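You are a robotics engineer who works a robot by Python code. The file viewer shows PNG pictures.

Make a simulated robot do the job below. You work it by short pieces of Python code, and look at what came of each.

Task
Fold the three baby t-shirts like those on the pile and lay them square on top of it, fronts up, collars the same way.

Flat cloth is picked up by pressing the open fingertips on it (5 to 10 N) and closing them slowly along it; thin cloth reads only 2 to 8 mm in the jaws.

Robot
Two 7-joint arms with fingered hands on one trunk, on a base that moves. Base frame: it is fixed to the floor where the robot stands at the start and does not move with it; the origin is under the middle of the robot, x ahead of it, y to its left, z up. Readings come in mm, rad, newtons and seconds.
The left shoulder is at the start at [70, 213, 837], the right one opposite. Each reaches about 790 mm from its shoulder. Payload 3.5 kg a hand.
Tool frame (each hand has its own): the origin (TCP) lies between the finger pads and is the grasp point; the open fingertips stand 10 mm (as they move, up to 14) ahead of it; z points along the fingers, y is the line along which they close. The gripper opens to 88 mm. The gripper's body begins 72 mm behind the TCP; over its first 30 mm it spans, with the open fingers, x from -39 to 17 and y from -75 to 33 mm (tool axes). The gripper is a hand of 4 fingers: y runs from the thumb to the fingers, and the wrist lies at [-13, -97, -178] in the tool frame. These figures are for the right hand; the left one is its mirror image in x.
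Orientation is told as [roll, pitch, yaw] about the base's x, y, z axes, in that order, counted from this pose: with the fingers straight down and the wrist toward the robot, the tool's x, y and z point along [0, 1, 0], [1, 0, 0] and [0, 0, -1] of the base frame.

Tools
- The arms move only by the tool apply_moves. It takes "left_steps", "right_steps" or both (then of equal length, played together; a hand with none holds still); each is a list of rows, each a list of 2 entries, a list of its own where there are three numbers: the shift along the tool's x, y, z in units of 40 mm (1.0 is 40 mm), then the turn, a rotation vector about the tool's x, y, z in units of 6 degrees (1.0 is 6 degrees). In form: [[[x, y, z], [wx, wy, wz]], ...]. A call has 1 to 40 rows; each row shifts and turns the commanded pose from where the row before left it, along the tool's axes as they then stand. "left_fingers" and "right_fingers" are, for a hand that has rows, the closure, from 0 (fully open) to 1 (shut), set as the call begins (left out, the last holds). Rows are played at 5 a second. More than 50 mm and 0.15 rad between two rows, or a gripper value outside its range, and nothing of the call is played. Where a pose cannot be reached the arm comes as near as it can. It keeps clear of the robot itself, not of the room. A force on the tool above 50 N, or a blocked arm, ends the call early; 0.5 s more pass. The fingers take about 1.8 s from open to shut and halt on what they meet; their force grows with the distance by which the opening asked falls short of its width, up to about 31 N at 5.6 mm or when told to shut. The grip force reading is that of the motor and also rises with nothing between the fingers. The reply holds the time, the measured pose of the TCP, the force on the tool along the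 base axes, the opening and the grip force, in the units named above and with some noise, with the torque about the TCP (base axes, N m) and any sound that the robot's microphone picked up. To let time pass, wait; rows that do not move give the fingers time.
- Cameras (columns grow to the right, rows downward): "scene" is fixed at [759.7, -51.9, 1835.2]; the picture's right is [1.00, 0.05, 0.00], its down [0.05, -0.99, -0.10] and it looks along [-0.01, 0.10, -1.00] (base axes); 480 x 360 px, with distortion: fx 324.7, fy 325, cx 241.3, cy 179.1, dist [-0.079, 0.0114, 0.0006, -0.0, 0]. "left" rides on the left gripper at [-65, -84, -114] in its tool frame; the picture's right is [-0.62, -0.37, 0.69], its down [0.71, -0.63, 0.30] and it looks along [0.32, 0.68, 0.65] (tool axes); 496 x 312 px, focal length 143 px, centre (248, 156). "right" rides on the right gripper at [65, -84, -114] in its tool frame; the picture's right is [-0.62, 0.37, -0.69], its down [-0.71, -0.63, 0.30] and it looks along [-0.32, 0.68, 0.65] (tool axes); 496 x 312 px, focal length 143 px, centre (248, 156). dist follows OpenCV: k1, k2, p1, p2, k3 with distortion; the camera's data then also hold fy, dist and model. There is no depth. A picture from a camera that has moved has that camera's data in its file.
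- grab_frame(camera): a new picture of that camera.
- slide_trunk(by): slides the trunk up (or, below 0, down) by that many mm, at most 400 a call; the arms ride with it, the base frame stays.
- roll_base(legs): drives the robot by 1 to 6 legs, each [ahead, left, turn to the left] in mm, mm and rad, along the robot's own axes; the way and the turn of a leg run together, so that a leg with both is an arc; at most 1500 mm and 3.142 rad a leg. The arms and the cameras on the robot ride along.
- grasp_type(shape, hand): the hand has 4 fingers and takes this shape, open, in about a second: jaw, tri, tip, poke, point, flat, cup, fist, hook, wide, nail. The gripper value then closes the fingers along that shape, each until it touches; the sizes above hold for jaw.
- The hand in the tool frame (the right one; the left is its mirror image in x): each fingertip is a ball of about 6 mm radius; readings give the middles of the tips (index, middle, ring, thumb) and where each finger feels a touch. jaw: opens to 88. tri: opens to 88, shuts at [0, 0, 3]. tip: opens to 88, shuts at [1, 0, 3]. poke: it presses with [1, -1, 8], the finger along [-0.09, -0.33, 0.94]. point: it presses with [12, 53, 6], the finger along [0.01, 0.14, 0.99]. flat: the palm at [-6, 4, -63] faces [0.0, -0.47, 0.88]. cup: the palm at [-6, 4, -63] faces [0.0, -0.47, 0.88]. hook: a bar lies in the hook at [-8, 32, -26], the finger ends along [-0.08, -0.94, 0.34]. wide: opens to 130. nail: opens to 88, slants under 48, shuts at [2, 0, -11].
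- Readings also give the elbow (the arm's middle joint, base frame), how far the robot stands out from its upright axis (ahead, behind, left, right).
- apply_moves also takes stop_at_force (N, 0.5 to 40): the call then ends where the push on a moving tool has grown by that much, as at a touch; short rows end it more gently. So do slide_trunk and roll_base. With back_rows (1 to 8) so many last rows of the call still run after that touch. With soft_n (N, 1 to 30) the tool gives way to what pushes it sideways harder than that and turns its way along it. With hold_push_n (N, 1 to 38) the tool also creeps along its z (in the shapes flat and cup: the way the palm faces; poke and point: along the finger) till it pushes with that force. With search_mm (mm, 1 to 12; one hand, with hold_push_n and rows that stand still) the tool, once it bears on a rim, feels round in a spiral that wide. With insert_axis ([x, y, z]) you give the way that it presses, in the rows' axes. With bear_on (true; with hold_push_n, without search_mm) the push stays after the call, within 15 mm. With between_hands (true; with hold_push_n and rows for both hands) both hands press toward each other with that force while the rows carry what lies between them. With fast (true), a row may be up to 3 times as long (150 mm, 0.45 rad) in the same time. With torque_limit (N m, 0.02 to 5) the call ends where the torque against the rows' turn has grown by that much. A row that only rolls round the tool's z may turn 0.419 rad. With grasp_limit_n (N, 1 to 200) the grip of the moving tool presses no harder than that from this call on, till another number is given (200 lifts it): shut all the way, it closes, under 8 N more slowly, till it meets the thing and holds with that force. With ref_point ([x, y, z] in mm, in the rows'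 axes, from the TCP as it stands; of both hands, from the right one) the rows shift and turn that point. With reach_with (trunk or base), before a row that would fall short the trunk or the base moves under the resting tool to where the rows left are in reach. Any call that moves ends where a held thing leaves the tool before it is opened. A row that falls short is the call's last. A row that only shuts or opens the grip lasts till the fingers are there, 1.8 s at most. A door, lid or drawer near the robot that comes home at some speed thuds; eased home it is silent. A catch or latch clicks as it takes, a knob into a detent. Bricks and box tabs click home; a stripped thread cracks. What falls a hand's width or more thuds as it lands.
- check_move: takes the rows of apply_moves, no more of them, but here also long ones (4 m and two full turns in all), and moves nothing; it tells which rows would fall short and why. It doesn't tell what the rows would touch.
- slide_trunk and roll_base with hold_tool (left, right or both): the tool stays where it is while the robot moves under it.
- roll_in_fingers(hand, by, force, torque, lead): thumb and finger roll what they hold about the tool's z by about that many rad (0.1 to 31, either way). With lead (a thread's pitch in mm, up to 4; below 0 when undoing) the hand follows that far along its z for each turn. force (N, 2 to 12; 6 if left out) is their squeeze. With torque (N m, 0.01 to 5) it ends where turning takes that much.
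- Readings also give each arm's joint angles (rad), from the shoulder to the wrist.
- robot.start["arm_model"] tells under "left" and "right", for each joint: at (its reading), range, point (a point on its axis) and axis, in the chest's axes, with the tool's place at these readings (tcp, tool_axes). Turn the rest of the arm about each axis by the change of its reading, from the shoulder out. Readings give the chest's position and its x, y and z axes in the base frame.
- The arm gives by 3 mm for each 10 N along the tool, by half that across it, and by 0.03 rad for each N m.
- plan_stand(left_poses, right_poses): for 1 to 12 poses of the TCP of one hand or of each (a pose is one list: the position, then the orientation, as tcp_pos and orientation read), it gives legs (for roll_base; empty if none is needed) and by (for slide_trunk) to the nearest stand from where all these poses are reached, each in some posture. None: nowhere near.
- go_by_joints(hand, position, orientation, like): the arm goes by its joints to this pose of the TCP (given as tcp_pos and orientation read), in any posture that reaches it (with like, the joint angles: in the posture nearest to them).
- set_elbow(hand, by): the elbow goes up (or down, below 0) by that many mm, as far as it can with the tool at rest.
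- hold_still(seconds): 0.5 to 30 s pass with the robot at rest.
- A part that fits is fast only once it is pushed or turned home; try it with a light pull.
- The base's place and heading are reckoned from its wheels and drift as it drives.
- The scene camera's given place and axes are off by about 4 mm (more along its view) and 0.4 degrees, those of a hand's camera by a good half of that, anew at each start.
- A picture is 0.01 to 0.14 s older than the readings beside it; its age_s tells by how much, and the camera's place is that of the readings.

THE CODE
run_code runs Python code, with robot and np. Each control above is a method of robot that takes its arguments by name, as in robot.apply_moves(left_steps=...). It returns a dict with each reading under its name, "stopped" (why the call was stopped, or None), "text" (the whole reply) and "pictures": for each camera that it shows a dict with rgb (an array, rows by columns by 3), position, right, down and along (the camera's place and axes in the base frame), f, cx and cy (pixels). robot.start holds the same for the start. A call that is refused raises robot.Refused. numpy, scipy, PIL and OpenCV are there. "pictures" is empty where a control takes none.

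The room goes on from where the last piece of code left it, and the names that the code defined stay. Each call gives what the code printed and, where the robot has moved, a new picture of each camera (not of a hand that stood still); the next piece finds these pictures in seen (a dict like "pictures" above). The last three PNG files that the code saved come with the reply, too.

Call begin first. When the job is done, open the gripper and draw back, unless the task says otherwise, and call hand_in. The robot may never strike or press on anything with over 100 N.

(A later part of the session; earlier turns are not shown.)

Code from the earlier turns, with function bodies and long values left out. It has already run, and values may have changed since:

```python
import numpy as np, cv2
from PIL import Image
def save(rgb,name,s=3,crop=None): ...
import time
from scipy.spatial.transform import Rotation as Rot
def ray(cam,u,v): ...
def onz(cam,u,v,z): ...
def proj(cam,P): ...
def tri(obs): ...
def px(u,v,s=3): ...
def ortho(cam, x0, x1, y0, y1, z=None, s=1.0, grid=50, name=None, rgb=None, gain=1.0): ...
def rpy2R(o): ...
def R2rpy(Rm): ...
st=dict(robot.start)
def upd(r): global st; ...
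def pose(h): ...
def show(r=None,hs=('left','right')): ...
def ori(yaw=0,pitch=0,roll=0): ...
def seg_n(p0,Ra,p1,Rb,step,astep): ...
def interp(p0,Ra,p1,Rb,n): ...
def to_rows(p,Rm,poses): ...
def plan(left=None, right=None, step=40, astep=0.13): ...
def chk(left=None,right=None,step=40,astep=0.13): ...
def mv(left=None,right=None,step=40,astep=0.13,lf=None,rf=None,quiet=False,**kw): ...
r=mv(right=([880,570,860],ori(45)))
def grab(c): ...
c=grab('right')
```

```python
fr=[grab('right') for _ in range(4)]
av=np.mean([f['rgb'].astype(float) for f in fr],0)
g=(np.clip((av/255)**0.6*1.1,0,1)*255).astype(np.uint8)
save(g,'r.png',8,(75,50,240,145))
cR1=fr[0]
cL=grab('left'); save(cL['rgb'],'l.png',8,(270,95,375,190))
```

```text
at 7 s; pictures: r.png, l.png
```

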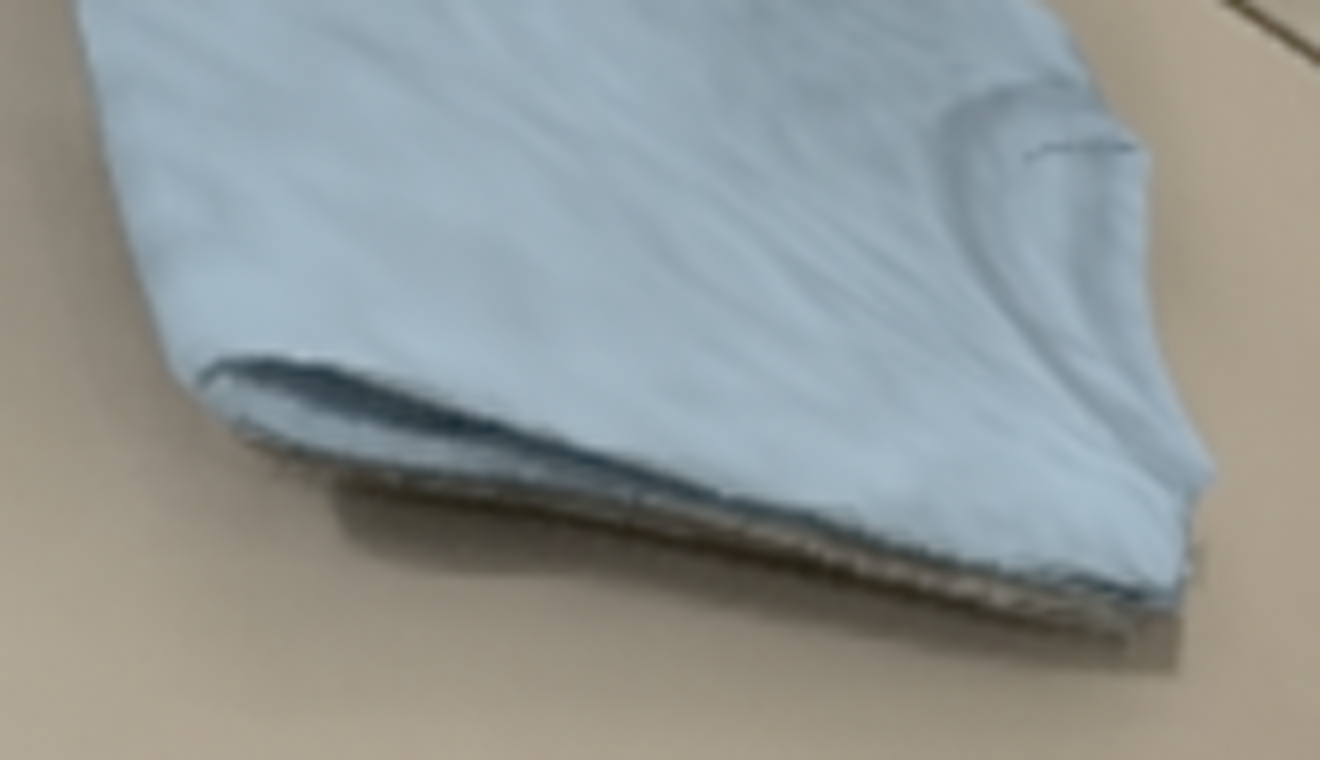

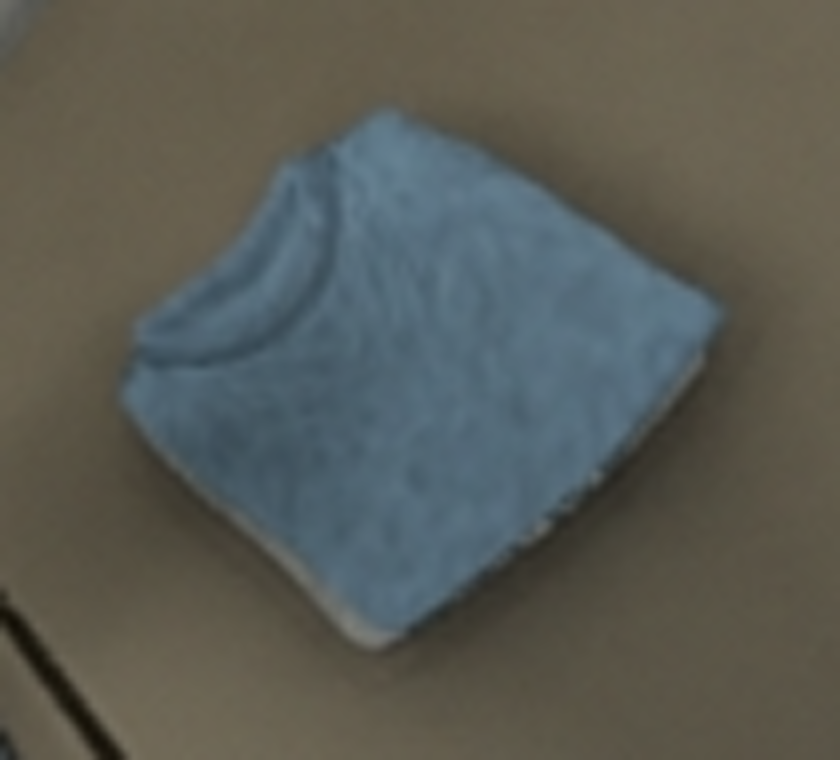

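```python
def pr(u,v): return (75+(u+.5)/8-.5,50+(v+.5)/8-.5)
def pl(u,v): return (270+(u+.5)/8-.5,95+(v+.5)/8-.5)
for a,b in [((1215,470),(285,162)),((1145,145),(135,330)),((1175,595),(392,108)),((190,385),(725,310))]:
    print(tri([(cR1,*pr(*a)),(cL,*pl(*b))]))
print(onz(cL,*pl(122,400),812),onz(cL,*pl(385,635),820))
AM=robot.start['arm_model']
def fk(h,q):
    m=AM[h]; T=np.eye(4); pts=[]
    for i in range(7):
        a=np.array(m['axis'][i]); p=np.array(m['point'][i])
        pts.append(T[:3,:3]@p+T[:3,3])
        Rr=Rot.from_rotvec(a/np.linalg.norm(a)*(q[i]-m['at'][i])).as_matrix()
        Ti=np.eye(4); Ti[:3,:3]=Rr; Ti[:3,3]=p-Rr@p; T=T@Ti
    return T[:3,:3]@np.array(m['tcp'])+T[:3,3], T[:3,:3]@np.array(m['tool_axes']).T, np.array(pts)
for h in ('left','right'):
    p,Rm,pts=fk(h,st[h+'_joint angles']); C=np.array(st['chest axes']).T
    print(h,C@p+st['chest position'],st[h+'_tcp_pos'],np.degrees(R2rpy(C@Rm)))
    print(np.round(pts))
```

```text
(array([932.16119843, 703.28852749, 814.2610814 ]), [2.3, 2.3])
(array([928.60272276, 790.32421227, 816.30666672]), [1.7, 1.7])
(array([911.32758332, 666.90366519, 815.76263306]), [1.6, 1.6])
(array([769.53959333, 668.75633652, 814.90671881]), [1.5, 1.5])
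[913.37872617 814.83208733 812.        ] [761.90068117 804.27605151 820.        ]
left [ 683.28443112  826.44718215 1091.07704039] [685.9, 828.5, 1090.9] [-0.06408036 -0.0574194   0.01040092]
[[ 68. 145.   0.]
 [ 68. 212.   1.]
 [ 89. 224.  86.]
 [167. 248. 277.]
 [336. 265. 423.]
 [365. 330. 433.]
 [398. 330. 390.]]
right [869.54157414 559.97559743 872.38215651] [872.8, 561.6, 872.2] [ 9.50086331e-03 -2.76419676e-02  4.19584844e+01]
[[  68. -146.    0.]
 [  68. -213.    0.]
 [ 143. -188.   40.]
 [ 327. -118.  107.]
 [ 521.  -49.  195.]
 [ 585.  -23.  215.]
 [ 610.   -1.  171.]]
at 7 s; pictures: none, as the robot has not moved
```

```python
r=mv(right=([740,330,950],ori(0)),left=([720,760,950],ori(0)))
r=upd(robot.slide_trunk(by=250)); show()
r=upd(robot.roll_base(legs=[[130,-230,0]])); show()
r=mv(right=([800,-20,1000],ori(0)),left=([800,560,1000],ori(0)))
print(st['stands out'],st['left_elbow'],st['right_elbow'],st['left_joint angles'],st['right_joint angles'],st['chest position'])
```

```text
t 10.2 stopped None base [213.9, 505.7, 0.0] chestz 837.0
  left [719.9, 758.7, 950.0] [-0.1  0.  -0.1] F [-0.9, 0.0, -0.5] w 87.4 g 0.1
  right [738.8, 328.2, 949.0] [ 0.  -0.1  0.3] F [-0.1, -0.2, 0.1] w 87.7 g 0.0
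t 13.7 stopped None base [213.9, 505.7, 0.0] chestz 1083.5
  left [720.3, 759.3, 1200.9] [-0.1  0.  -0.1] F [0.2, 0.1, -0.2] w 87.4 g 0.1
  right [739.4, 329.2, 1197.0] [ 0.  -0.1  0.3] F [0.1, -1.2, 0.2] w 87.7 g 0.1
t 16.2 stopped None base [347.8, 271.1, 0.004] chestz 1085.8
  left [851.5, 521.6, 1201.3] [-0.1  0.   0.1] F [-0.2, 0.2, 0.3] w 87.4 g 0.0
  right [871.0, 92.2, 1197.4] [-0.1 -0.2  0.4] F [-1.2, 0.4, 0.0] w 87.7 g 0.1
t 18.0 stopped None base [347.8, 271.1, 0.006] chestz 1085.6
  left [797.6, 562.5, 998.8] [-0.1 -0.1  0.2] F [-0.1, -0.4, 0.5] w 87.4 g 0.0
  right [800.0, -19.6, 1001.1] [0.1 0.1 0.2] F [-0.5, 0.6, -0.5] w 88.0 g 0.1
[513.0, 265.0, 536.0, 536.0] [499.1, 733.2, 1223.9] [497.0, -186.4, 1233.5] [2.747, 1.065, 0.784, 2.201, 1.173, -0.021, -0.529] [2.808, 1.052, 0.7, 2.196, 1.131, -0.035, -0.541] [352.0, 271.9, 1085.6]
at 18 s; pictures: scene, right, left
```

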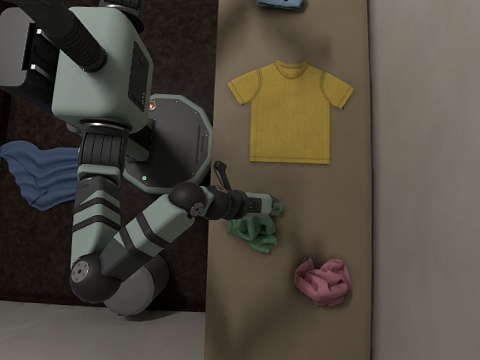

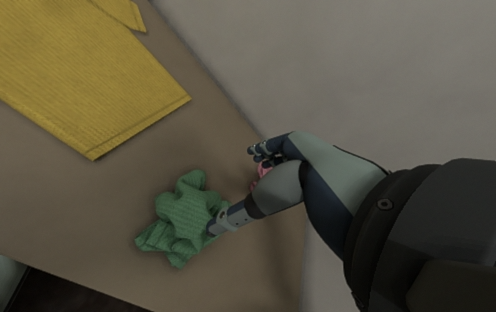

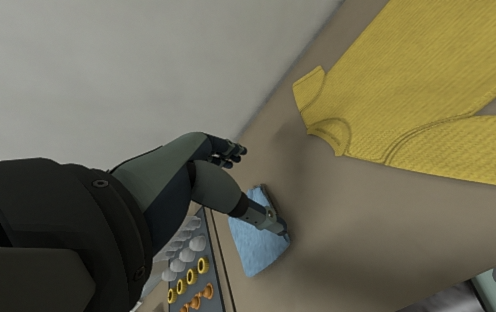

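```python
cs,cr,cl=seen['scene'],seen['right'],seen['left']
ims=[ortho(c,650,1150,50,520,s=1.2,gain=1.3) for c in (cs,cr,cl)]
Image.fromarray(np.hstack(ims)).save('o.png')
r=mv(right=([980,30,830],ori(0)))
r=mv(right=([980,30,780],ori(0)),step=5,stop_at_force=3)
print(r['text'])
r=upd(robot.hold_still(seconds=0.5)); show()
r=mv(right=([980,30,860],ori(0)))
```

```text
t 19.9 stopped None base [347.8, 271.1, 0.004] chestz 1085.4
  right [981.2, 30.6, 830.0] [0.1 0.2 0.1] F [-0.5, 0.8, -0.7] w 88.0 g 0.0
t 22.6 stopped stopped in row 11 (right hand): the force on the tool changed by as much as was asked; the commanded pose now lies on the row's line, as far along as the tool got base [347.8, 271.1, 0.006] chestz 1085.3
  right [979.2, 29.7, 788.8] [ 0.2 -0.5 -0.4] F [0.3, -0.4, 0.5] w 88.0 g 0.0
time_s: 22.6
left_tcp_pos: [797.9, 562.4, 999.1]
left_orientation: [-0.001, 0.0, 0.003]
left_contact_force: [0.0, 0.0, 0.2]
left_ft_torque: [0.0, 0.0, 0.01]
left_width: 87.4
left_grip_force: 0.0
left_shape: jaw
left_fingertips: [[-4.7, 48.3, 2.5], [9.3, 50.2, 2.6], [22.7, 49.8, 0.2], [-0.5, -50.3, 0.8]]
left_joint angles: [2.749, 1.065, 0.784, 2.204, 1.175, -0.023, -0.527]
left_elbow: [500.4, 733.9, 1224.3]
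right_tcp_pos: [979.2, 29.7, 788.8]
right_orientation: [0.004, -0.009, -0.007]
right_contact_force: [0.3, -0.4, 0.5]
right_ft_torque: [0.05, -0.01, -0.03]
right_width: 88.0
right_grip_force: 0.0
right_shape: jaw
right_fingertips: [[5.6, 49.4, 2.8], [-9.6, 49.8, 3.4], [-23.6, 50.1, -0.6], [-0.4, -49.8, 1.4]]
right_joint angles: [1.902, 0.548, 0.689, 1.447, 0.504, 0.169, -0.625]
right_elbow: [670.6, -74.3, 1147.4]
right joints allow a turn about the tool's z of: [1.222, -1.396]
trunk travel left (down, up): [-648.0, 192.0]
robot x, y, heading: [347.8, 271.1, 0.006]
stands out: [693.0, 265.0, 536.0, 428.0]
chest position: [354.3, 272.5, 1085.3]
chest axes: [[1.0, 0.0026, -0.0033], [-0.0026, 1.0, -0.0003], [0.0033, 0.0004, 1.0]]
stopped in row 11 (right hand): the force on the tool changed by as much as was asked; the commanded pose now lies on the row's line, as far along as the tool got
t 23.1 stopped None base [347.8, 271.1, 0.006] chestz 1084.0
  left [797.6, 562.4, 999.3] [-0.1  0.   0.2] F [0.1, 0.0, -0.3] w 87.4 g 0.1
  right [978.9, 29.7, 788.9] [ 0.2 -0.4 -0.4] F [0.3, 0.3, -0.6] w 88.0 g 0.1
t 24.0 stopped None base [347.8, 271.1, 0.006] chestz 1084.0
  right [980.2, 29.5, 860.1] [-0.4  0.1  0.2] F [0.8, 0.1, 0.3] w 88.0 g 0.0
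at 24 s; pictures: scene, right, o.png
```

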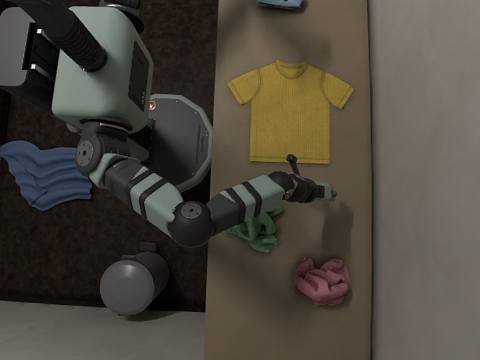

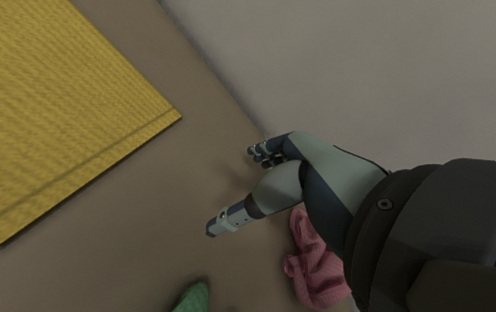

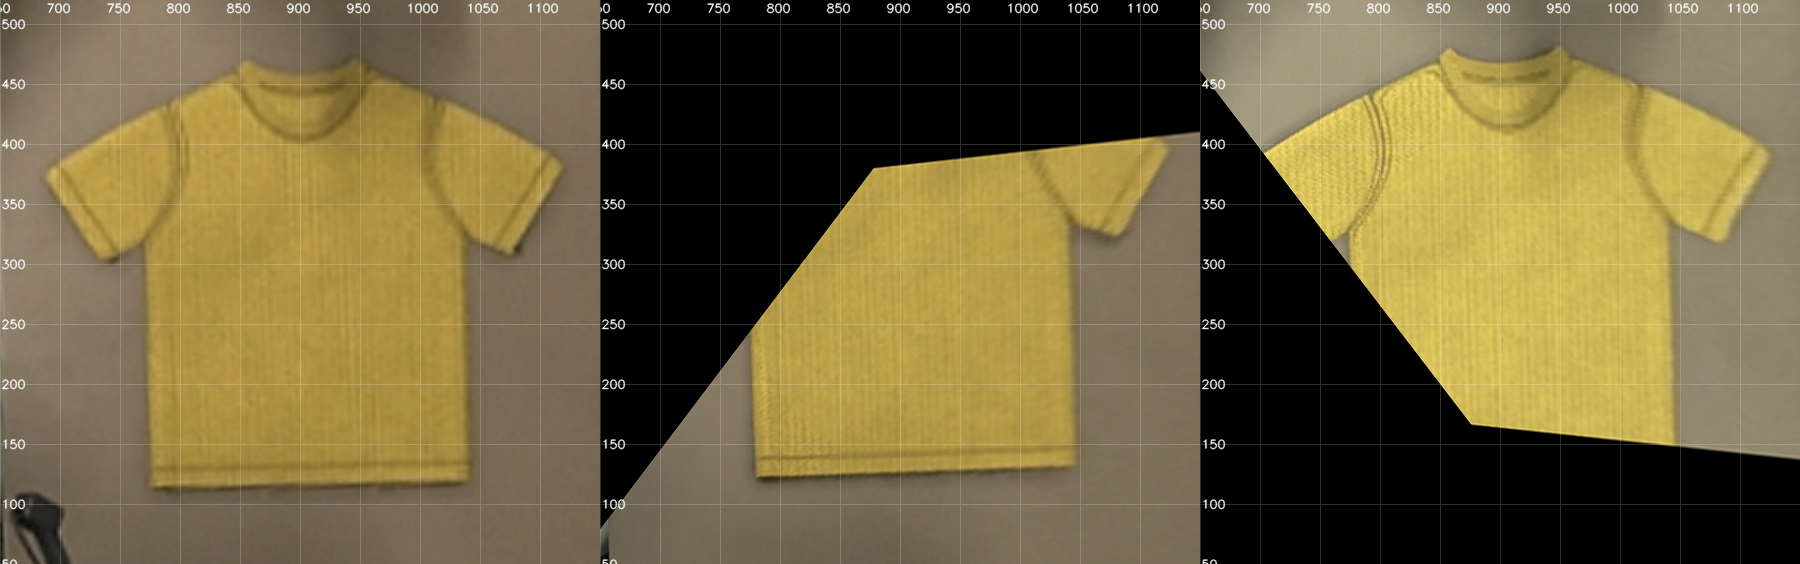

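```python
from scipy.optimize import least_squares
ZT=783.
def fkf(h,q):
    m=AMn[h]; Rm=np.eye(3); t=np.zeros(3); pts=[]; axs=[]
    for i in range(7):
        a=m['axis'][i]; p=m['point'][i]
        pts.append(Rm@p+t); axs.append(Rm@a)
        Rr=cv2.Rodrigues(a*(q[i]-m['at'][i]))[0]
        t=t+Rm@(p-Rr@p); Rm=Rm@Rr
    return Rm@m['tcp']+t, Rm@m['tool_axes'].T, np.array(pts), np.array(axs)
AMn={h:{k:np.array(v,float) for k,v in AM[h].items()} for h in AM}
for h in AMn: AMn[h]['axis']/=np.linalg.norm(AMn[h]['axis'],axis=1)[:,None]
def Rz(a): return Rot.from_euler('z',a,degrees=True).as_matrix()
def ik(h,p,Rm,base,cz,q0=None):
    C=Rz(base[2]); c=np.array([base[0],base[1],cz])+C@[5,1,0]
    pl_=C.T@(np.array(p,float)-c); Rl=C.T@Rm
    lo,hi=AMn[h]['range'].T; lo=lo+0.08; hi=hi-0.08; lo[3]=0.35
    q0=np.clip(np.array([1.9,.55,.69,1.45,.5,.17,-.6]) if q0 is None else q0,lo+1e-3,hi-1e-3)
    def f(q):
        a,B,_,_=fkf(h,q); return np.r_[a-pl_,200*cv2.Rodrigues(B@Rl.T)[0].ravel(),0.3*(q-q0)]
    s=least_squares(f,q0,bounds=(lo,hi),max_nfev=60)
    return round(float(np.linalg.norm(s.fun[:6])),1),np.round(s.x,2),np.round(C@fkf(h,s.x)[2][3]+c)
for base in [(380,90,0),(380,90,30),(380,70,45)]:
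    print(base)
    for h,p in (('left',[803,140,790]),('right',[1025,148,790])):
        for yaw in (45,70,90):
            print('  ',h,yaw,ik(h,p,ori(yaw),base,1085))
```

```text
(380, 90, 0)
   left 45 (0.0, array([ 1.96, -0.24,  0.93,  1.87,  1.38,  0.04,  1.22]), array([ 719.,  211., 1178.]))
   left 70 (3.0, array([ 1.96, -0.32,  0.88,  1.66,  1.39, -0.28,  1.43]), array([ 712.,  189., 1173.]))
   left 90 (10.8, array([ 1.94, -0.32,  0.84,  1.53,  1.39, -0.49,  1.59]), array([ 714.,  189., 1168.]))
   right 45 (0.0, array([ 1.6 , -0.07,  1.05,  0.75,  0.55, -0.25, -1.25]), array([ 746.,  -76., 1080.]))
   right 70 (0.0, array([ 1.51, -0.21,  0.63,  0.35,  0.09, -0.85, -1.23]), array([ 736.,  -44., 1046.]))
   right 90 (22.3, array([ 1.51, -0.19,  0.63,  0.35,  0.  , -0.99, -1.47]), array([ 738.,  -51., 1045.]))
(380, 90, 30)
   left 45 (53.3, array([ 1.67, -0.32,  1.31,  1.55,  1.39,  0.43,  0.53]), array([ 631.,  343., 1105.]))
   left 70 (84.3, array([ 1.74, -0.32,  1.27,  1.53,  1.39,  0.2 ,  0.92]), array([ 629.,  342., 1123.]))
   left 90 (101.9, array([ 1.77, -0.32,  1.26,  1.5 ,  1.39,  0.01,  1.23]), array([ 628.,  341., 1132.]))
   right 45 (0.0, array([ 1.97,  0.76,  0.63,  1.59,  0.36,  0.08, -0.99]), array([ 833., -114., 1151.]))
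   right 70 (0.0, array([ 2.02,  0.6 ,  0.27,  1.43, -0.1 , -0.31, -1.16]), array([ 833.,  -80., 1169.]))
   right 90 (0.0, array([ 1.94,  0.51,  0.13,  1.2 , -0.43, -0.6 , -1.23]), array([ 838.,  -53., 1151.]))
(380, 70, 45)
   left 45 (32.1, array([ 0.72, -0.32,  1.7 ,  1.55, -0.1 ,  1.77, -1.76]), array([494., 316., 885.]))
   left 70 (112.2, array([ 1.45, -0.32,  1.48,  1.49,  1.39,  0.61,  0.52]), array([ 556.,  377., 1052.]))
   left 90 (135.6, array([ 1.58, -0.32,  1.42,  1.5 ,  1.39,  0.33,  0.94]), array([ 557.,  379., 1084.]))
   right 45 (0.0, array([ 2.2 ,  1.17,  0.46,  1.78,  0.46,  0.19, -1.08]), array([ 853., -134., 1140.]))
   right 70 (0.0, array([ 2.2 ,  1.15,  0.39,  1.62,  0.31, -0.2 , -1.48]), array([ 854., -131., 1140.]))
   right 90 (0.0, array([ 2.16,  1.03,  0.28,  1.46,  0.13, -0.53, -1.66]), array([ 862., -101., 1150.]))
at 24 s; pictures: none, as the robot has not moved
```

```python
def drive(x,y,hd=0,**kw):
    bx,by,bh=st['robot x, y, heading']
    d=Rz(-np.degrees(bh))@[x-bx,y-by,0]
    legs=[[float(d[0]),float(d[1]),0]]
    dh=np.radians(hd)-bh
    if abs(dh)>0.02: legs.append([0,0,float(dh)])
    r=upd(robot.roll_base(legs=legs,**kw)); 
    print('base',st['robot x, y, heading'],st['stopped']); return r
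mv(right=([900,0,960],ori(0)),left=([780,480,960],ori(0)))
drive(410,80)
T_l=([800,142,850],ori(40)); T_r=([1020,148,850],ori(65))
print(chk(left=[([800,200,900],ori(20)),T_l],right=[([1020,50,900],ori(50)),T_r])['text'])
```

```text
t 25.9 stopped None base [347.8, 271.1, 0.004] chestz 1085.8
  left [781.7, 477.8, 961.3] [-0.1  0.   0.2] F [0.0, -0.5, 0.5] w 87.4 g 0.1
  right [901.0, -0.0, 960.5] [0.2 0.  0.1] F [0.6, 0.8, 0.4] w 88.0 g 0.0
base [412.2, 80.4, 0.003] None
every row is in reach
left fingertips at the last pose, as now bent (base frame): [[840.0, 171.0, 847.0], [832.0, 183.0, 846.0], [823.0, 193.0, 849.0], [761.0, 111.0, 848.0]]
right fingertips at the last pose, as now bent (base frame): [[1037.0, 196.0, 846.0], [1050.0, 191.0, 845.0], [1063.0, 185.0, 848.0], [1000.0, 104.0, 847.0]]
at 28 s; pictures: scene, right, left
```

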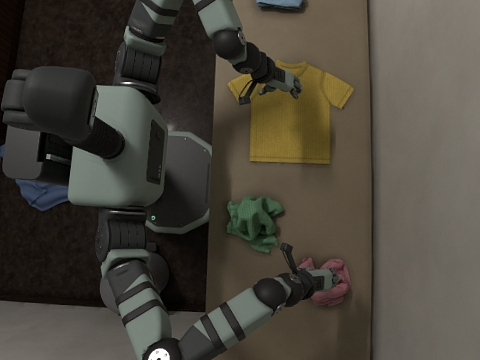

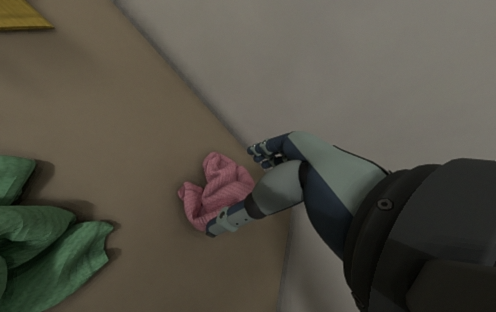

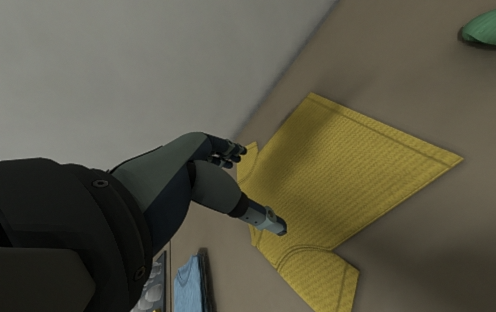

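```python
def tips(h):
    p,Rm=pose(h); return (Rm@np.array(st[h+'_fingertips']).T).T+p
def mark(im,x0,y1,s,pts,col=(255,0,0),rad=6):
    for p in pts: cv2.circle(im,(int(round((p[0]-x0)*s)),int(round((y1-p[1])*s))),int(rad*s),col,1,cv2.LINE_AA)
def near(h,half=110,s=2.5,z=None,c=None,ctr=None,gain=1.3):
    c=c or grab(h); p=pose(h)[0] if ctr is None else ctr
    x0,x1,y0,y1=round(p[0])-half,round(p[0])+half,round(p[1])-half,round(p[1])+half
    im=ortho(c,x0,x1,y0,y1,z=z,s=s,grid=20,gain=gain); mark(im,x0,y1,s,tips(h)); return im
def out(ims,name='o.png'):
    H=max(i.shape[0] for i in ims)
    Image.fromarray(np.hstack([np.pad(i,((0,H-i.shape[0]),(0,4),(0,0))) for i in ims])).save(name)
T_l=([803,146,830],ori(40)); T_r=([1020,152,830],ori(65))
mv(left=[([800,200,900],ori(20)),T_l],right=[([1020,50,900],ori(50)),T_r],lf=0.5,rf=0.5)
print(st['left_fingertips'],st['right_fingertips'])
out([near('left',s=3),near('right',s=3)])
```

```text
t 31.1 stopped None base [412.2, 80.4, 0.003] chestz 1084.2
  left [803.4, 146.6, 828.6] [-0.1  0.3 39.7] F [-0.1, 1.0, 0.8] w 44.1 g 0.0
  right [1022.1, 154.1, 828.8] [-0.3  0.1 65.2] F [0.0, 0.5, -0.2] w 44.5 g 0.0
[[-5.6, 28.1, 3.5], [8.4, 28.3, 3.4], [22.9, 28.4, 0.0], [-0.4, -30.1, 2.0]] [[5.3, 27.5, 2.0], [-8.9, 28.2, 3.2], [-23.2, 29.0, 0.2], [-0.4, -28.7, 2.5]]
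at 31 s; pictures: scene, right, left, o.png
```

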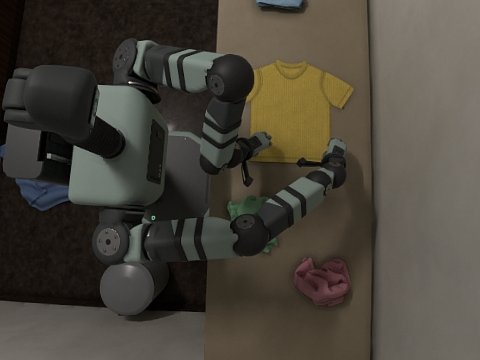

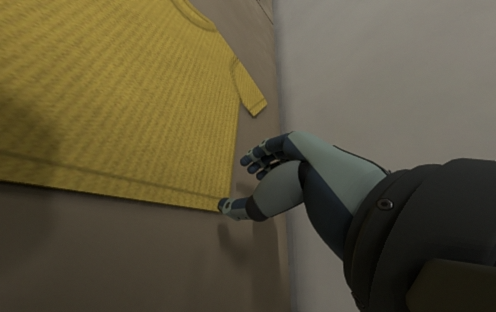

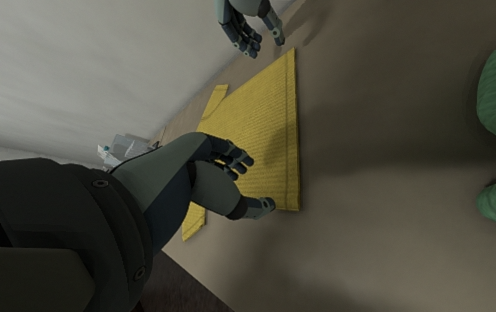

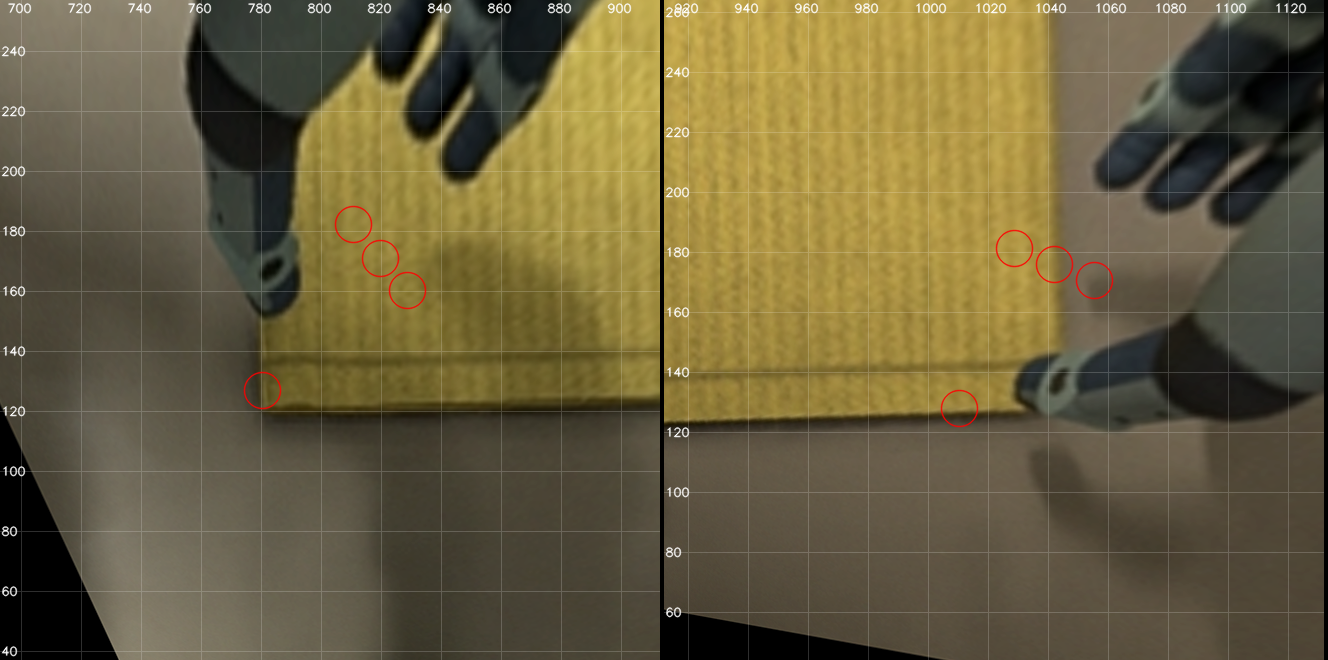

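```python
Z=[[0,0,0],[0,0,0]]
def still(hs,n,f=None,**kw):
    a={h+'_steps':[Z]*n for h in hs}
    if f is not None:
        for h in hs: a[h+'_fingers']=f[h] if isinstance(f,dict) else f
    return upd(robot.apply_moves(**a,**kw))
B=('left','right')
mv(left=([808,147,797],ori(40)),right=([1016,156,797],ori(65)),step=15)
t0=time.time()
r=still(B,6,hold_push_n=6); show(); print(r['text'][-600:]); print(time.time()-t0)
```

```text
t 32.7 stopped None base [412.2, 80.4, 0.003] chestz 1084.2
  left [807.6, 149.1, 796.5] [ 0.   0.2 40.2] F [0.3, 0.3, 0.1] w 44.1 g 0.1
  right [1015.7, 154.6, 796.2] [ 0.3  0.3 64.6] F [-0.3, 0.2, 0.2] w 44.5 g 0.1
t 34.4 stopped None base [412.2, 80.3, 0.003] chestz 1084.8
  left [806.3, 148.8, 791.1] [-0.2 -0.4 40.2] F [-0.3, 0.6, 6.8] w 43.6 g 0.1
  right [1014.3, 155.5, 791.2] [ 0.  -0.1 64.7] F [-0.2, -0.2, 7.2] w 43.4 g 0.1
ght_shape: jaw
right_fingertips: [[5.1, 26.9, 3.7], [-9.1, 27.1, 3.4], [-23.2, 29.0, 0.2], [-0.4, -28.7, 2.5]]
right_joint angles: [1.719, -0.061, 0.784, 0.948, 0.227, -0.435, -1.204]
right_elbow: [781.2, -94.6, 1106.5]
left joints allow a turn about the tool's z of: [0.873, -1.047]
right joints allow a turn about the tool's z of: [1.222, -0.349]
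trunk travel left (down, up): [-649.0, 191.0]
robot x, y, heading: [412.2, 80.3, 0.003]
stands out: [654.0, 265.0, 278.0, 275.0]
chest position: [414.4, 78.1, 1084.8]
chest axes: [[1.0, 0.0039, -0.0019], [-0.0039, 1.0, 0.0004], [0.0019, -0.0004, 1.0]]
14.344766855239868
at 34 s; pictures: scene, right, left
```

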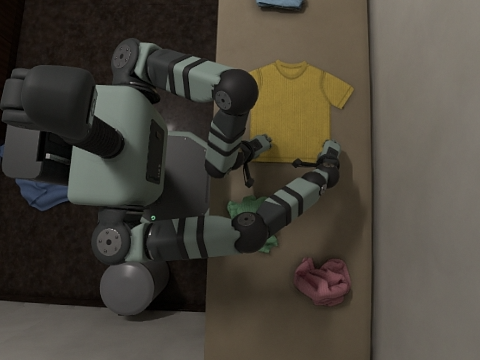

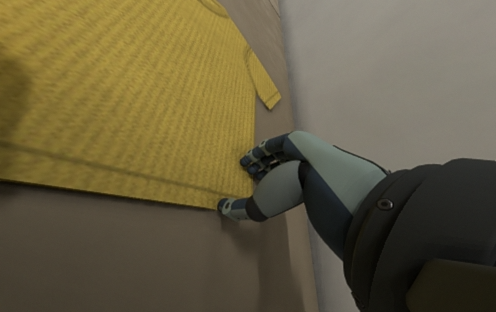

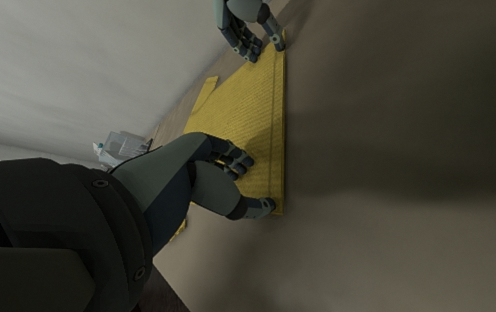

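```python
t0=time.time()
r=still(B,8,f=1.0,hold_push_n=6); show(); print(r['text']); print(time.time()-t0)
a=[grab('left')['rgb'],grab('right')['rgb']]
pl_,pr_=pose('left')[0],pose('right')[0]
mv(left=(pl_+[0,3,40],None),right=(pr_+[0,3,40],None),step=10)
b=[grab('left')['rgb'],grab('right')['rgb']]
save(np.vstack([np.hstack([x[90:270,130:370] for x in y]) for y in (a,b)]),'o.png',3)
```

```text
t 36.5 stopped None base [412.2, 80.3, 0.003] chestz 1084.8
  left [809.5, 149.7, 791.8] [-0.4 -0.3 40.2] F [2.2, 0.7, 7.0] w 0.0 g 0.4
  right [1014.8, 154.5, 792.4] [ 0.1  0.2 64.8] F [-1.1, -0.6, 7.7] w 0.1 g 21.4
time_s: 36.5
left_tcp_pos: [809.5, 149.7, 791.8]
left_orientation: [-0.007, -0.005, 0.701]
left_contact_force: [2.2, 0.7, 7.0]
left_mean force: [1.11, 0.89, 6.01]
left_ft_torque: [0.03, -0.01, -0.02]
left_width: 0.0
left_grip_force: 0.4
left_shape: jaw
left_fingertips: [[-6.2, 7.5, 3.6], [8.5, 3.9, 4.4], [23.4, 0.2, 0.4], [-0.2, -10.2, 3.4]]
left_joint angles: [2.101, -0.281, 0.85, 2.089, 1.225, 0.073, 1.339]
left_elbow: [733.4, 189.4, 1208.4]
right_tcp_pos: [1014.8, 154.5, 792.4]
right_orientation: [0.002, 0.004, 1.131]
right_contact_force: [-1.1, -0.6, 7.7]
right_mean force: [-0.83, -0.48, 6.42]
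right_ft_torque: [-0.07, 0.08, 0.02]
right_width: 0.1
right_grip_force: 21.4
right_shape: jaw
right_fingertips: [[5.4, -0.3, 3.1], [-8.8, 0.8, 4.1], [-23.1, 0.1, 1.0], [1.3, -15.2, 3.0]]
right_joint angles: [1.724, -0.061, 0.782, 0.951, 0.23, -0.438, -1.203]
right_elbow: [776.0, -96.1, 1108.1]
left joints allow a turn about the tool's z of: [3.84, -1.047]
right joints allow a turn about the tool's z of: [1.222, -0.349]
trunk travel left (down, up): [-649.0, 191.0]
robot x, y, heading: [412.2, 80.3, 0.003]
stands out: [649.0, 265.0, 278.0, 275.0]
chest position: [414.8, 78.1, 1084.8]
chest axes: [[1.0, 0.0038, -0.0022], [-0.0038, 1.0, 0.0004], [0.0022, -0.0004, 1.0]]
54.662293672561646
t 38.2 stopped None base [412.2, 80.4, 0.003] chestz 1083.6
  left [807.9, 152.0, 829.5] [ 0.1 -0.1 40.2] F [1.4, 1.0, -0.5] w 0.0 g 31.3
  right [1014.5, 158.2, 828.3] [ 0.2  0.2 64.8] F [-1.3, 0.7, 0.3] w 0.1 g 31.1
at 38 s; pictures: scene, right, left, o.png
```

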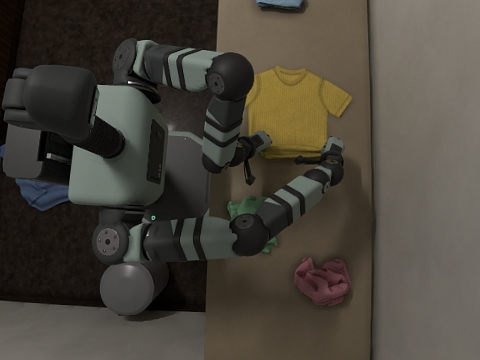

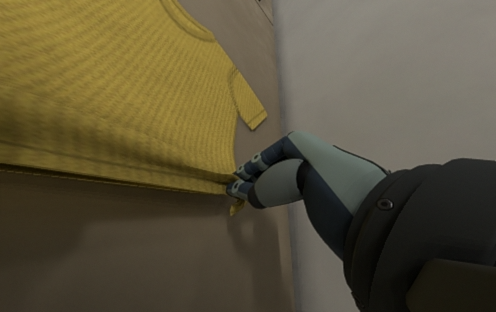

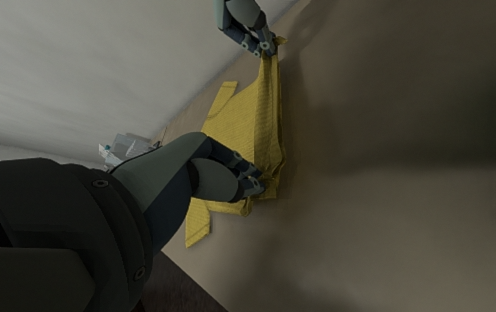

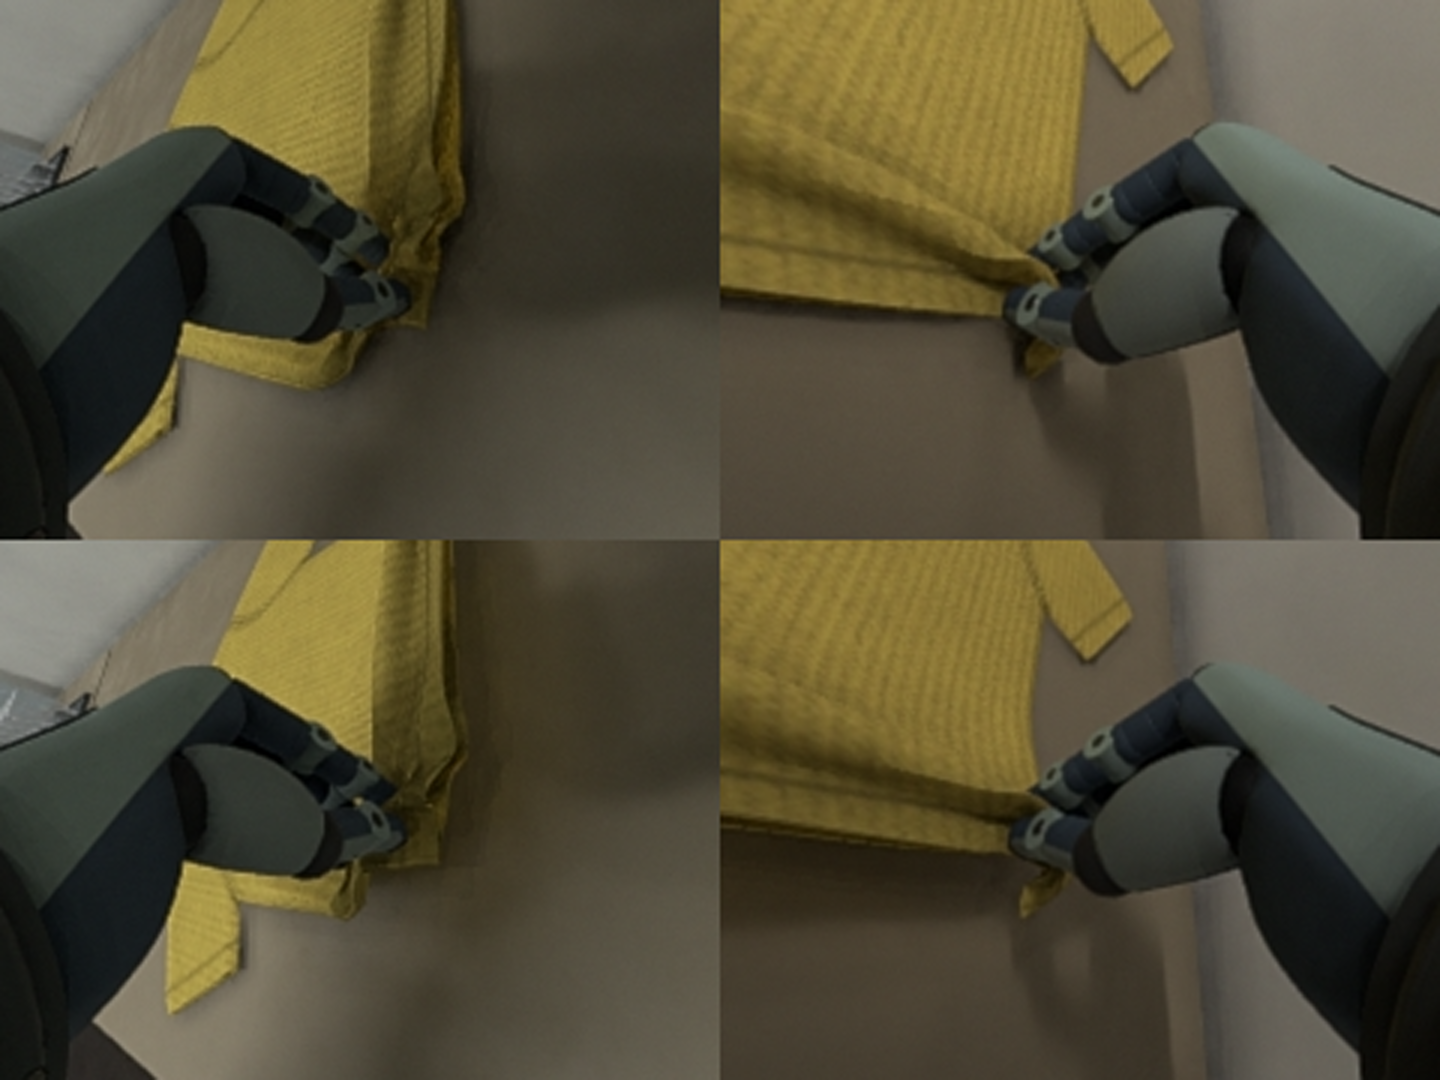

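```python
def pair(c,ang,d):
    u=np.array([np.cos(np.radians(ang)),np.sin(np.radians(ang)),0])*d/2
    return np.array(c,float)+u, np.array(c,float)-u   # left, right
W=[]
for c,ang,yl,yr in [((900,200,950),172,35,62),((885,200,1170),160,25,55),((880,150,1190),125,5,35),((880,110,1190),90,-12,12)]:
    a,b=pair(c,ang,204); W.append(((a,ori(yl)),(b,ori(yr))))
Lw=[w[0] for w in W]; Rw=[w[1] for w in W]
c=chk(left=Lw,right=Rw)['text']; print(c)
if c.startswith('every'):
    t0=time.time(); mv(left=Lw,right=Rw,step=35,astep=0.12); print(time.time()-t0)
```

```text
left hand would fall short: row 10 (row 10: joint 1, 5 at its end (1 is at the shoulder); short by 26.0 mm and 0.017 rad; another posture of the arm reaches the last pose; with reach_with the robot looks for a place from which the rows are in reach)
left fingertips at the last pose, as now bent (base frame): [[883.0, 205.0, 1186.0], [885.0, 220.0, 1186.0], [883.0, 234.0, 1189.0], [872.0, 213.0, 1187.0]]
right fingertips at the last pose, as now bent (base frame): [[880.0, 13.0, 1186.0], [882.0, -1.0, 1186.0], [882.0, -16.0, 1189.0], [868.0, 6.0, 1186.0]]
at 38 s; pictures: scene
```

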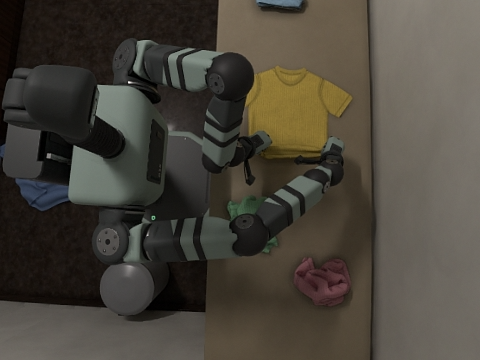

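```python
def two(spec,d):
    W=[]
    for s in spec:
        c,ang,yl,yr=s[:4]; pit=s[4] if len(s)>4 else 0
        a,b=pair(c,ang,d); W.append(((a,ori(yl,pit)),(b,ori(yr,pit))))
    return [w[0] for w in W],[w[1] for w in W]
def go(Lw=None,Rw=None,**kw):
    if Lw is not None and not isinstance(Lw,list): Lw=[Lw]
    if Rw is not None and not isinstance(Rw,list): Rw=[Rw]
    c=chk(left=Lw,right=Rw)['text']
    if not c.startswith('every'): print('NOT MOVED:',c); raise RuntimeError('unreachable')
    t0=time.time(); r=mv(left=Lw,right=Rw,**kw); 
    if not kw.get('quiet'): print('  real s',round(time.time()-t0))
    if r['stopped'] and 'stop_at_force' not in kw: raise RuntimeError(r['stopped'])
    return r
go(*two([((905,200,980),165,25,55,-10)],204),step=35)
upd(robot.slide_trunk(by=180)); show()
go(*two([((890,160,1180),130,5,35,-20),((880,110,1180),90,-12,12,-25)],204),step=30,astep=0.1)
```

```text
t 39.7 stopped None base [412.2, 80.4, 0.003] chestz 1083.9
  left [807.7, 226.3, 979.9] [  0.  -10.1  25.2] F [0.8, 0.0, -0.2] w 0.0 g 31.0
  right [1003.5, 175.0, 980.2] [  0.1 -10.3  55.3] F [-0.3, 0.1, 0.9] w 0.1 g 31.2
  real s 14
t 42.6 stopped None base [412.2, 80.3, 0.003] chestz 1266.2
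  left [808.3, 226.2, 1157.6] [  0.  -10.1  25.2] F [0.0, 0.1, -0.5] w 0.0 g 31.1
  right [1003.5, 174.4, 1159.5] [ -0.1 -10.   54.9] F [-0.2, -0.3, -0.3] w 0.1 g 31.0
NOT MOVED: left hand would fall short: row 1, 2, 3, 4 (row 1: joint 4, 5 at its end (1 is at the shoulder); short by 6.0 mm and 0.087 rad; another posture of the arm reaches the last pose; with reach_with the robot looks for a place from which the rows are in reach)
left fingertips at the last pose, as now bent (base frame): [[884.0, 205.0, 1181.0], [886.0, 220.0, 1181.0], [883.0, 234.0, 1181.0], [874.0, 212.0, 1177.0]]
right fingertips at the last pose, as now bent (base frame): [[882.0, 13.0, 1178.0], [885.0, -1.0, 1177.0], [883.0, -15.0, 1179.0], [871.0, 7.0, 1172.0]]
Traceback (most recent call last):
  File "code18", line 19, in <module>
    go(*two([((890,160,1180),130,5,35,-20),((880,110,1180),90,-12,12,-25)],204),step=30,astep=0.1)
    ~~^^^^^^^^^^^^^^^^^^^^^^^^^^^^^^^^^^^^^^^^^^^^^^^^^^^^^^^^^^^^^^^^^^^^^^^^^^^^^^^^^^^^^^^^^^^^
  File "code18", line 12, in go
    if not c.startswith('every'): print('NOT MOVED:',c); raise RuntimeError('unreachable')
                                                         ^^^^^^^^^^^^^^^^^^^^^^^^^^^^^^^^^
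RuntimeError: unreachable
at 43 s; pictures: scene, right, left
```

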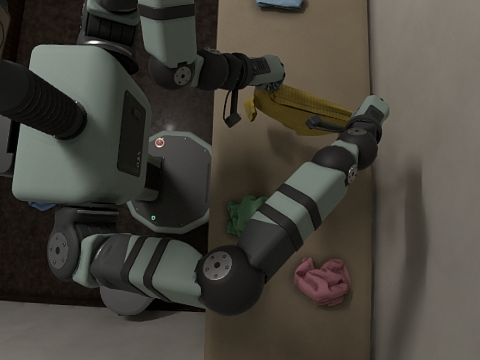

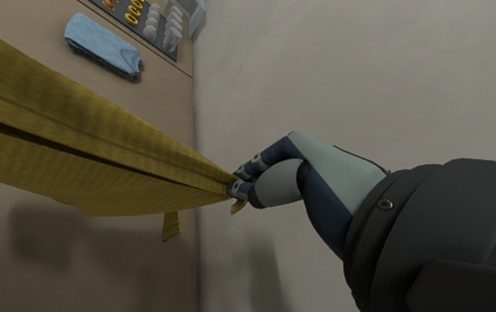

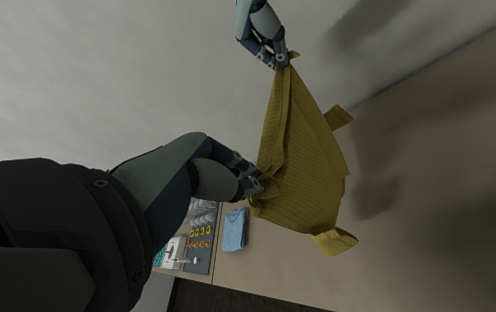

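```python
print(st['left_joint angles'],st['right_joint angles'])
for spec in ([((935,190,1170),135,10,40,-10),((960,130,1180),90,-12,12,-10)],[((935,190,1170),135,10,40,0),((960,130,1180),90,-12,12,0)]):
    Lw,Rw=two(spec,202)
    c=chk(Lw,Rw)['text']; print(c[:300])
    if c.startswith('every'):
        go(Lw,Rw,step=25,astep=0.08); break
```

```text
[2.669, 0.192, 1.059, 2.519, 1.302, -0.033, 0.956] [2.112, 0.105, 0.99, 1.323, 0.365, -0.279, -0.949]
every row is in reach
left fingertips at the last pose, as now bent (base frame): [[963.0, 224.0, 1179.0], [965.0, 239.0, 1179.0], [963.0, 253.0, 1181.0], [952.0, 231.0, 1178.0]]
right fingertips at the last pose, as now bent (base frame): [[961.0, 34.0, 1177.0], [964.0, 20.0, 1176.0], [962.0, 6.0, 
t 48.3 stopped None base [412.2, 80.4, 0.003] chestz 1265.3
  left [959.2, 229.8, 1183.6] [ -0.1 -10.  -12.1] F [0.5, -1.8, 0.3] w 0.0 g 31.2
  right [959.5, 29.3, 1181.5] [ -0.1 -10.2  12.4] F [-0.3, 1.4, -1.0] w 0.1 g 30.8
  real s 30
at 48 s; pictures: scene, right, left
```

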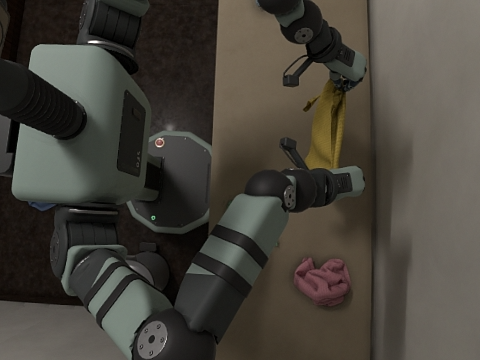

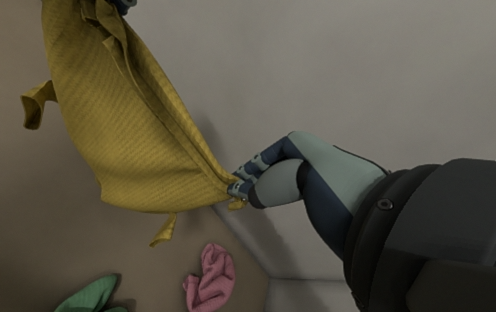

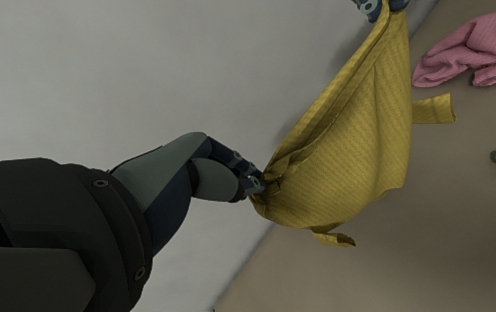

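```python
t0=time.time()
drive(185,290); show(); print(time.time()-t0)
go(*two([((622,330,1170),90,-12,12,-10)],200),step=25)
upd(robot.slide_trunk(by=-200)); show(); print(time.time()-t0)
```

```text
base [180.9, 286.9, 0.003] None
t 52.9 stopped None base [180.9, 286.9, 0.003] chestz 1264.8
  left [727.1, 444.8, 1182.2] [ -0.1  -9.9 -11.9] F [0.3, -1.2, 1.1] w 0.0 g 30.9
  right [729.5, 242.1, 1179.1] [-0.1 -9.9 12.4] F [0.9, 0.8, -0.5] w 0.1 g 30.9
35.06519293785095
t 55.1 stopped None base [181.0, 286.9, 0.003] chestz 1265.7
  left [620.7, 428.4, 1169.9] [ -0.1  -9.9 -11.9] F [-0.6, -0.1, 0.3] w 0.0 g 31.1
  right [620.1, 231.0, 1172.1] [ -0.1 -10.   11.9] F [-0.1, 0.6, 0.4] w 0.1 g 31.2
  real s 20
t 58.1 stopped None base [181.0, 286.9, 0.003] chestz 1069.6
  left [622.3, 428.9, 970.7] [ -0.1  -9.8 -11.9] F [0.6, -1.2, -0.6] w 0.0 g 31.1
  right [621.8, 231.0, 973.5] [ -0.1 -10.   11.9] F [0.2, 1.3, -0.4] w 0.1 g 30.8
76.27050971984863
at 58 s; pictures: scene, right, left
```

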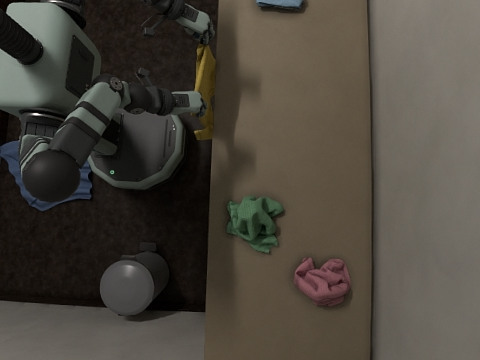

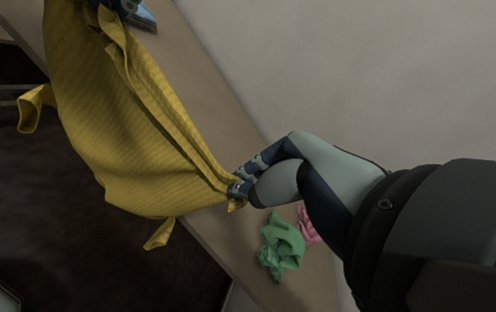

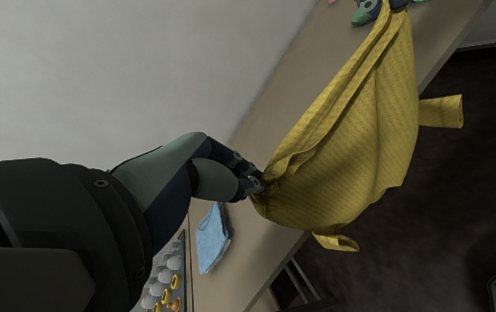

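```python
t0=time.time()
go(*two([((700,330,880),90,-12,12,-10),((790,330,830),90,-12,12,-10)],200),step=25)
drive(405,290); show(); print(time.time()-t0)
def sview(x0=620,x1=1200,y0=40,y1=660,s=1.6,z=None,c=None,gain=1.3,n=1):
    c=c or scene(n)
    return ortho(c,x0,x1,y0,y1,s=s,z=z,gain=gain)
SOFF=np.array([3.,8.,0.])
def scene(n=1):
    fr=[grab('scene') for _ in range(n)]
    c=dict(fr[0]); c['rgb']=np.mean([f['rgb'] for f in fr],0).astype(np.uint8); c['position']=np.array(c['position'])+SOFF
    return c
out([sview()])
```

```text
t 62.2 stopped None base [181.0, 286.9, 0.003] chestz 1066.4
  left [791.1, 430.6, 828.3] [  0.1 -10.1 -12. ] F [0.6, -0.6, 0.2] w 0.0 g 31.4
  right [787.5, 231.6, 827.4] [  0.  -10.   11.9] F [0.4, 1.3, 0.5] w 0.1 g 31.0
  real s 35
base [406.7, 292.0, 0.008] None
t 64.1 stopped None base [406.7, 292.0, 0.008] chestz 1066.2
  left [1018.2, 434.1, 829.1] [  0.1 -10.  -11.9] F [0.1, -1.9, 0.5] w 0.0 g 31.1
  right [1015.7, 235.2, 825.3] [ 0.  -9.9 11.9] F [-0.5, 1.7, -0.8] w 0.1 g 31.0
63.804319620132446
at 64 s; pictures: scene, right, left, o.png
```

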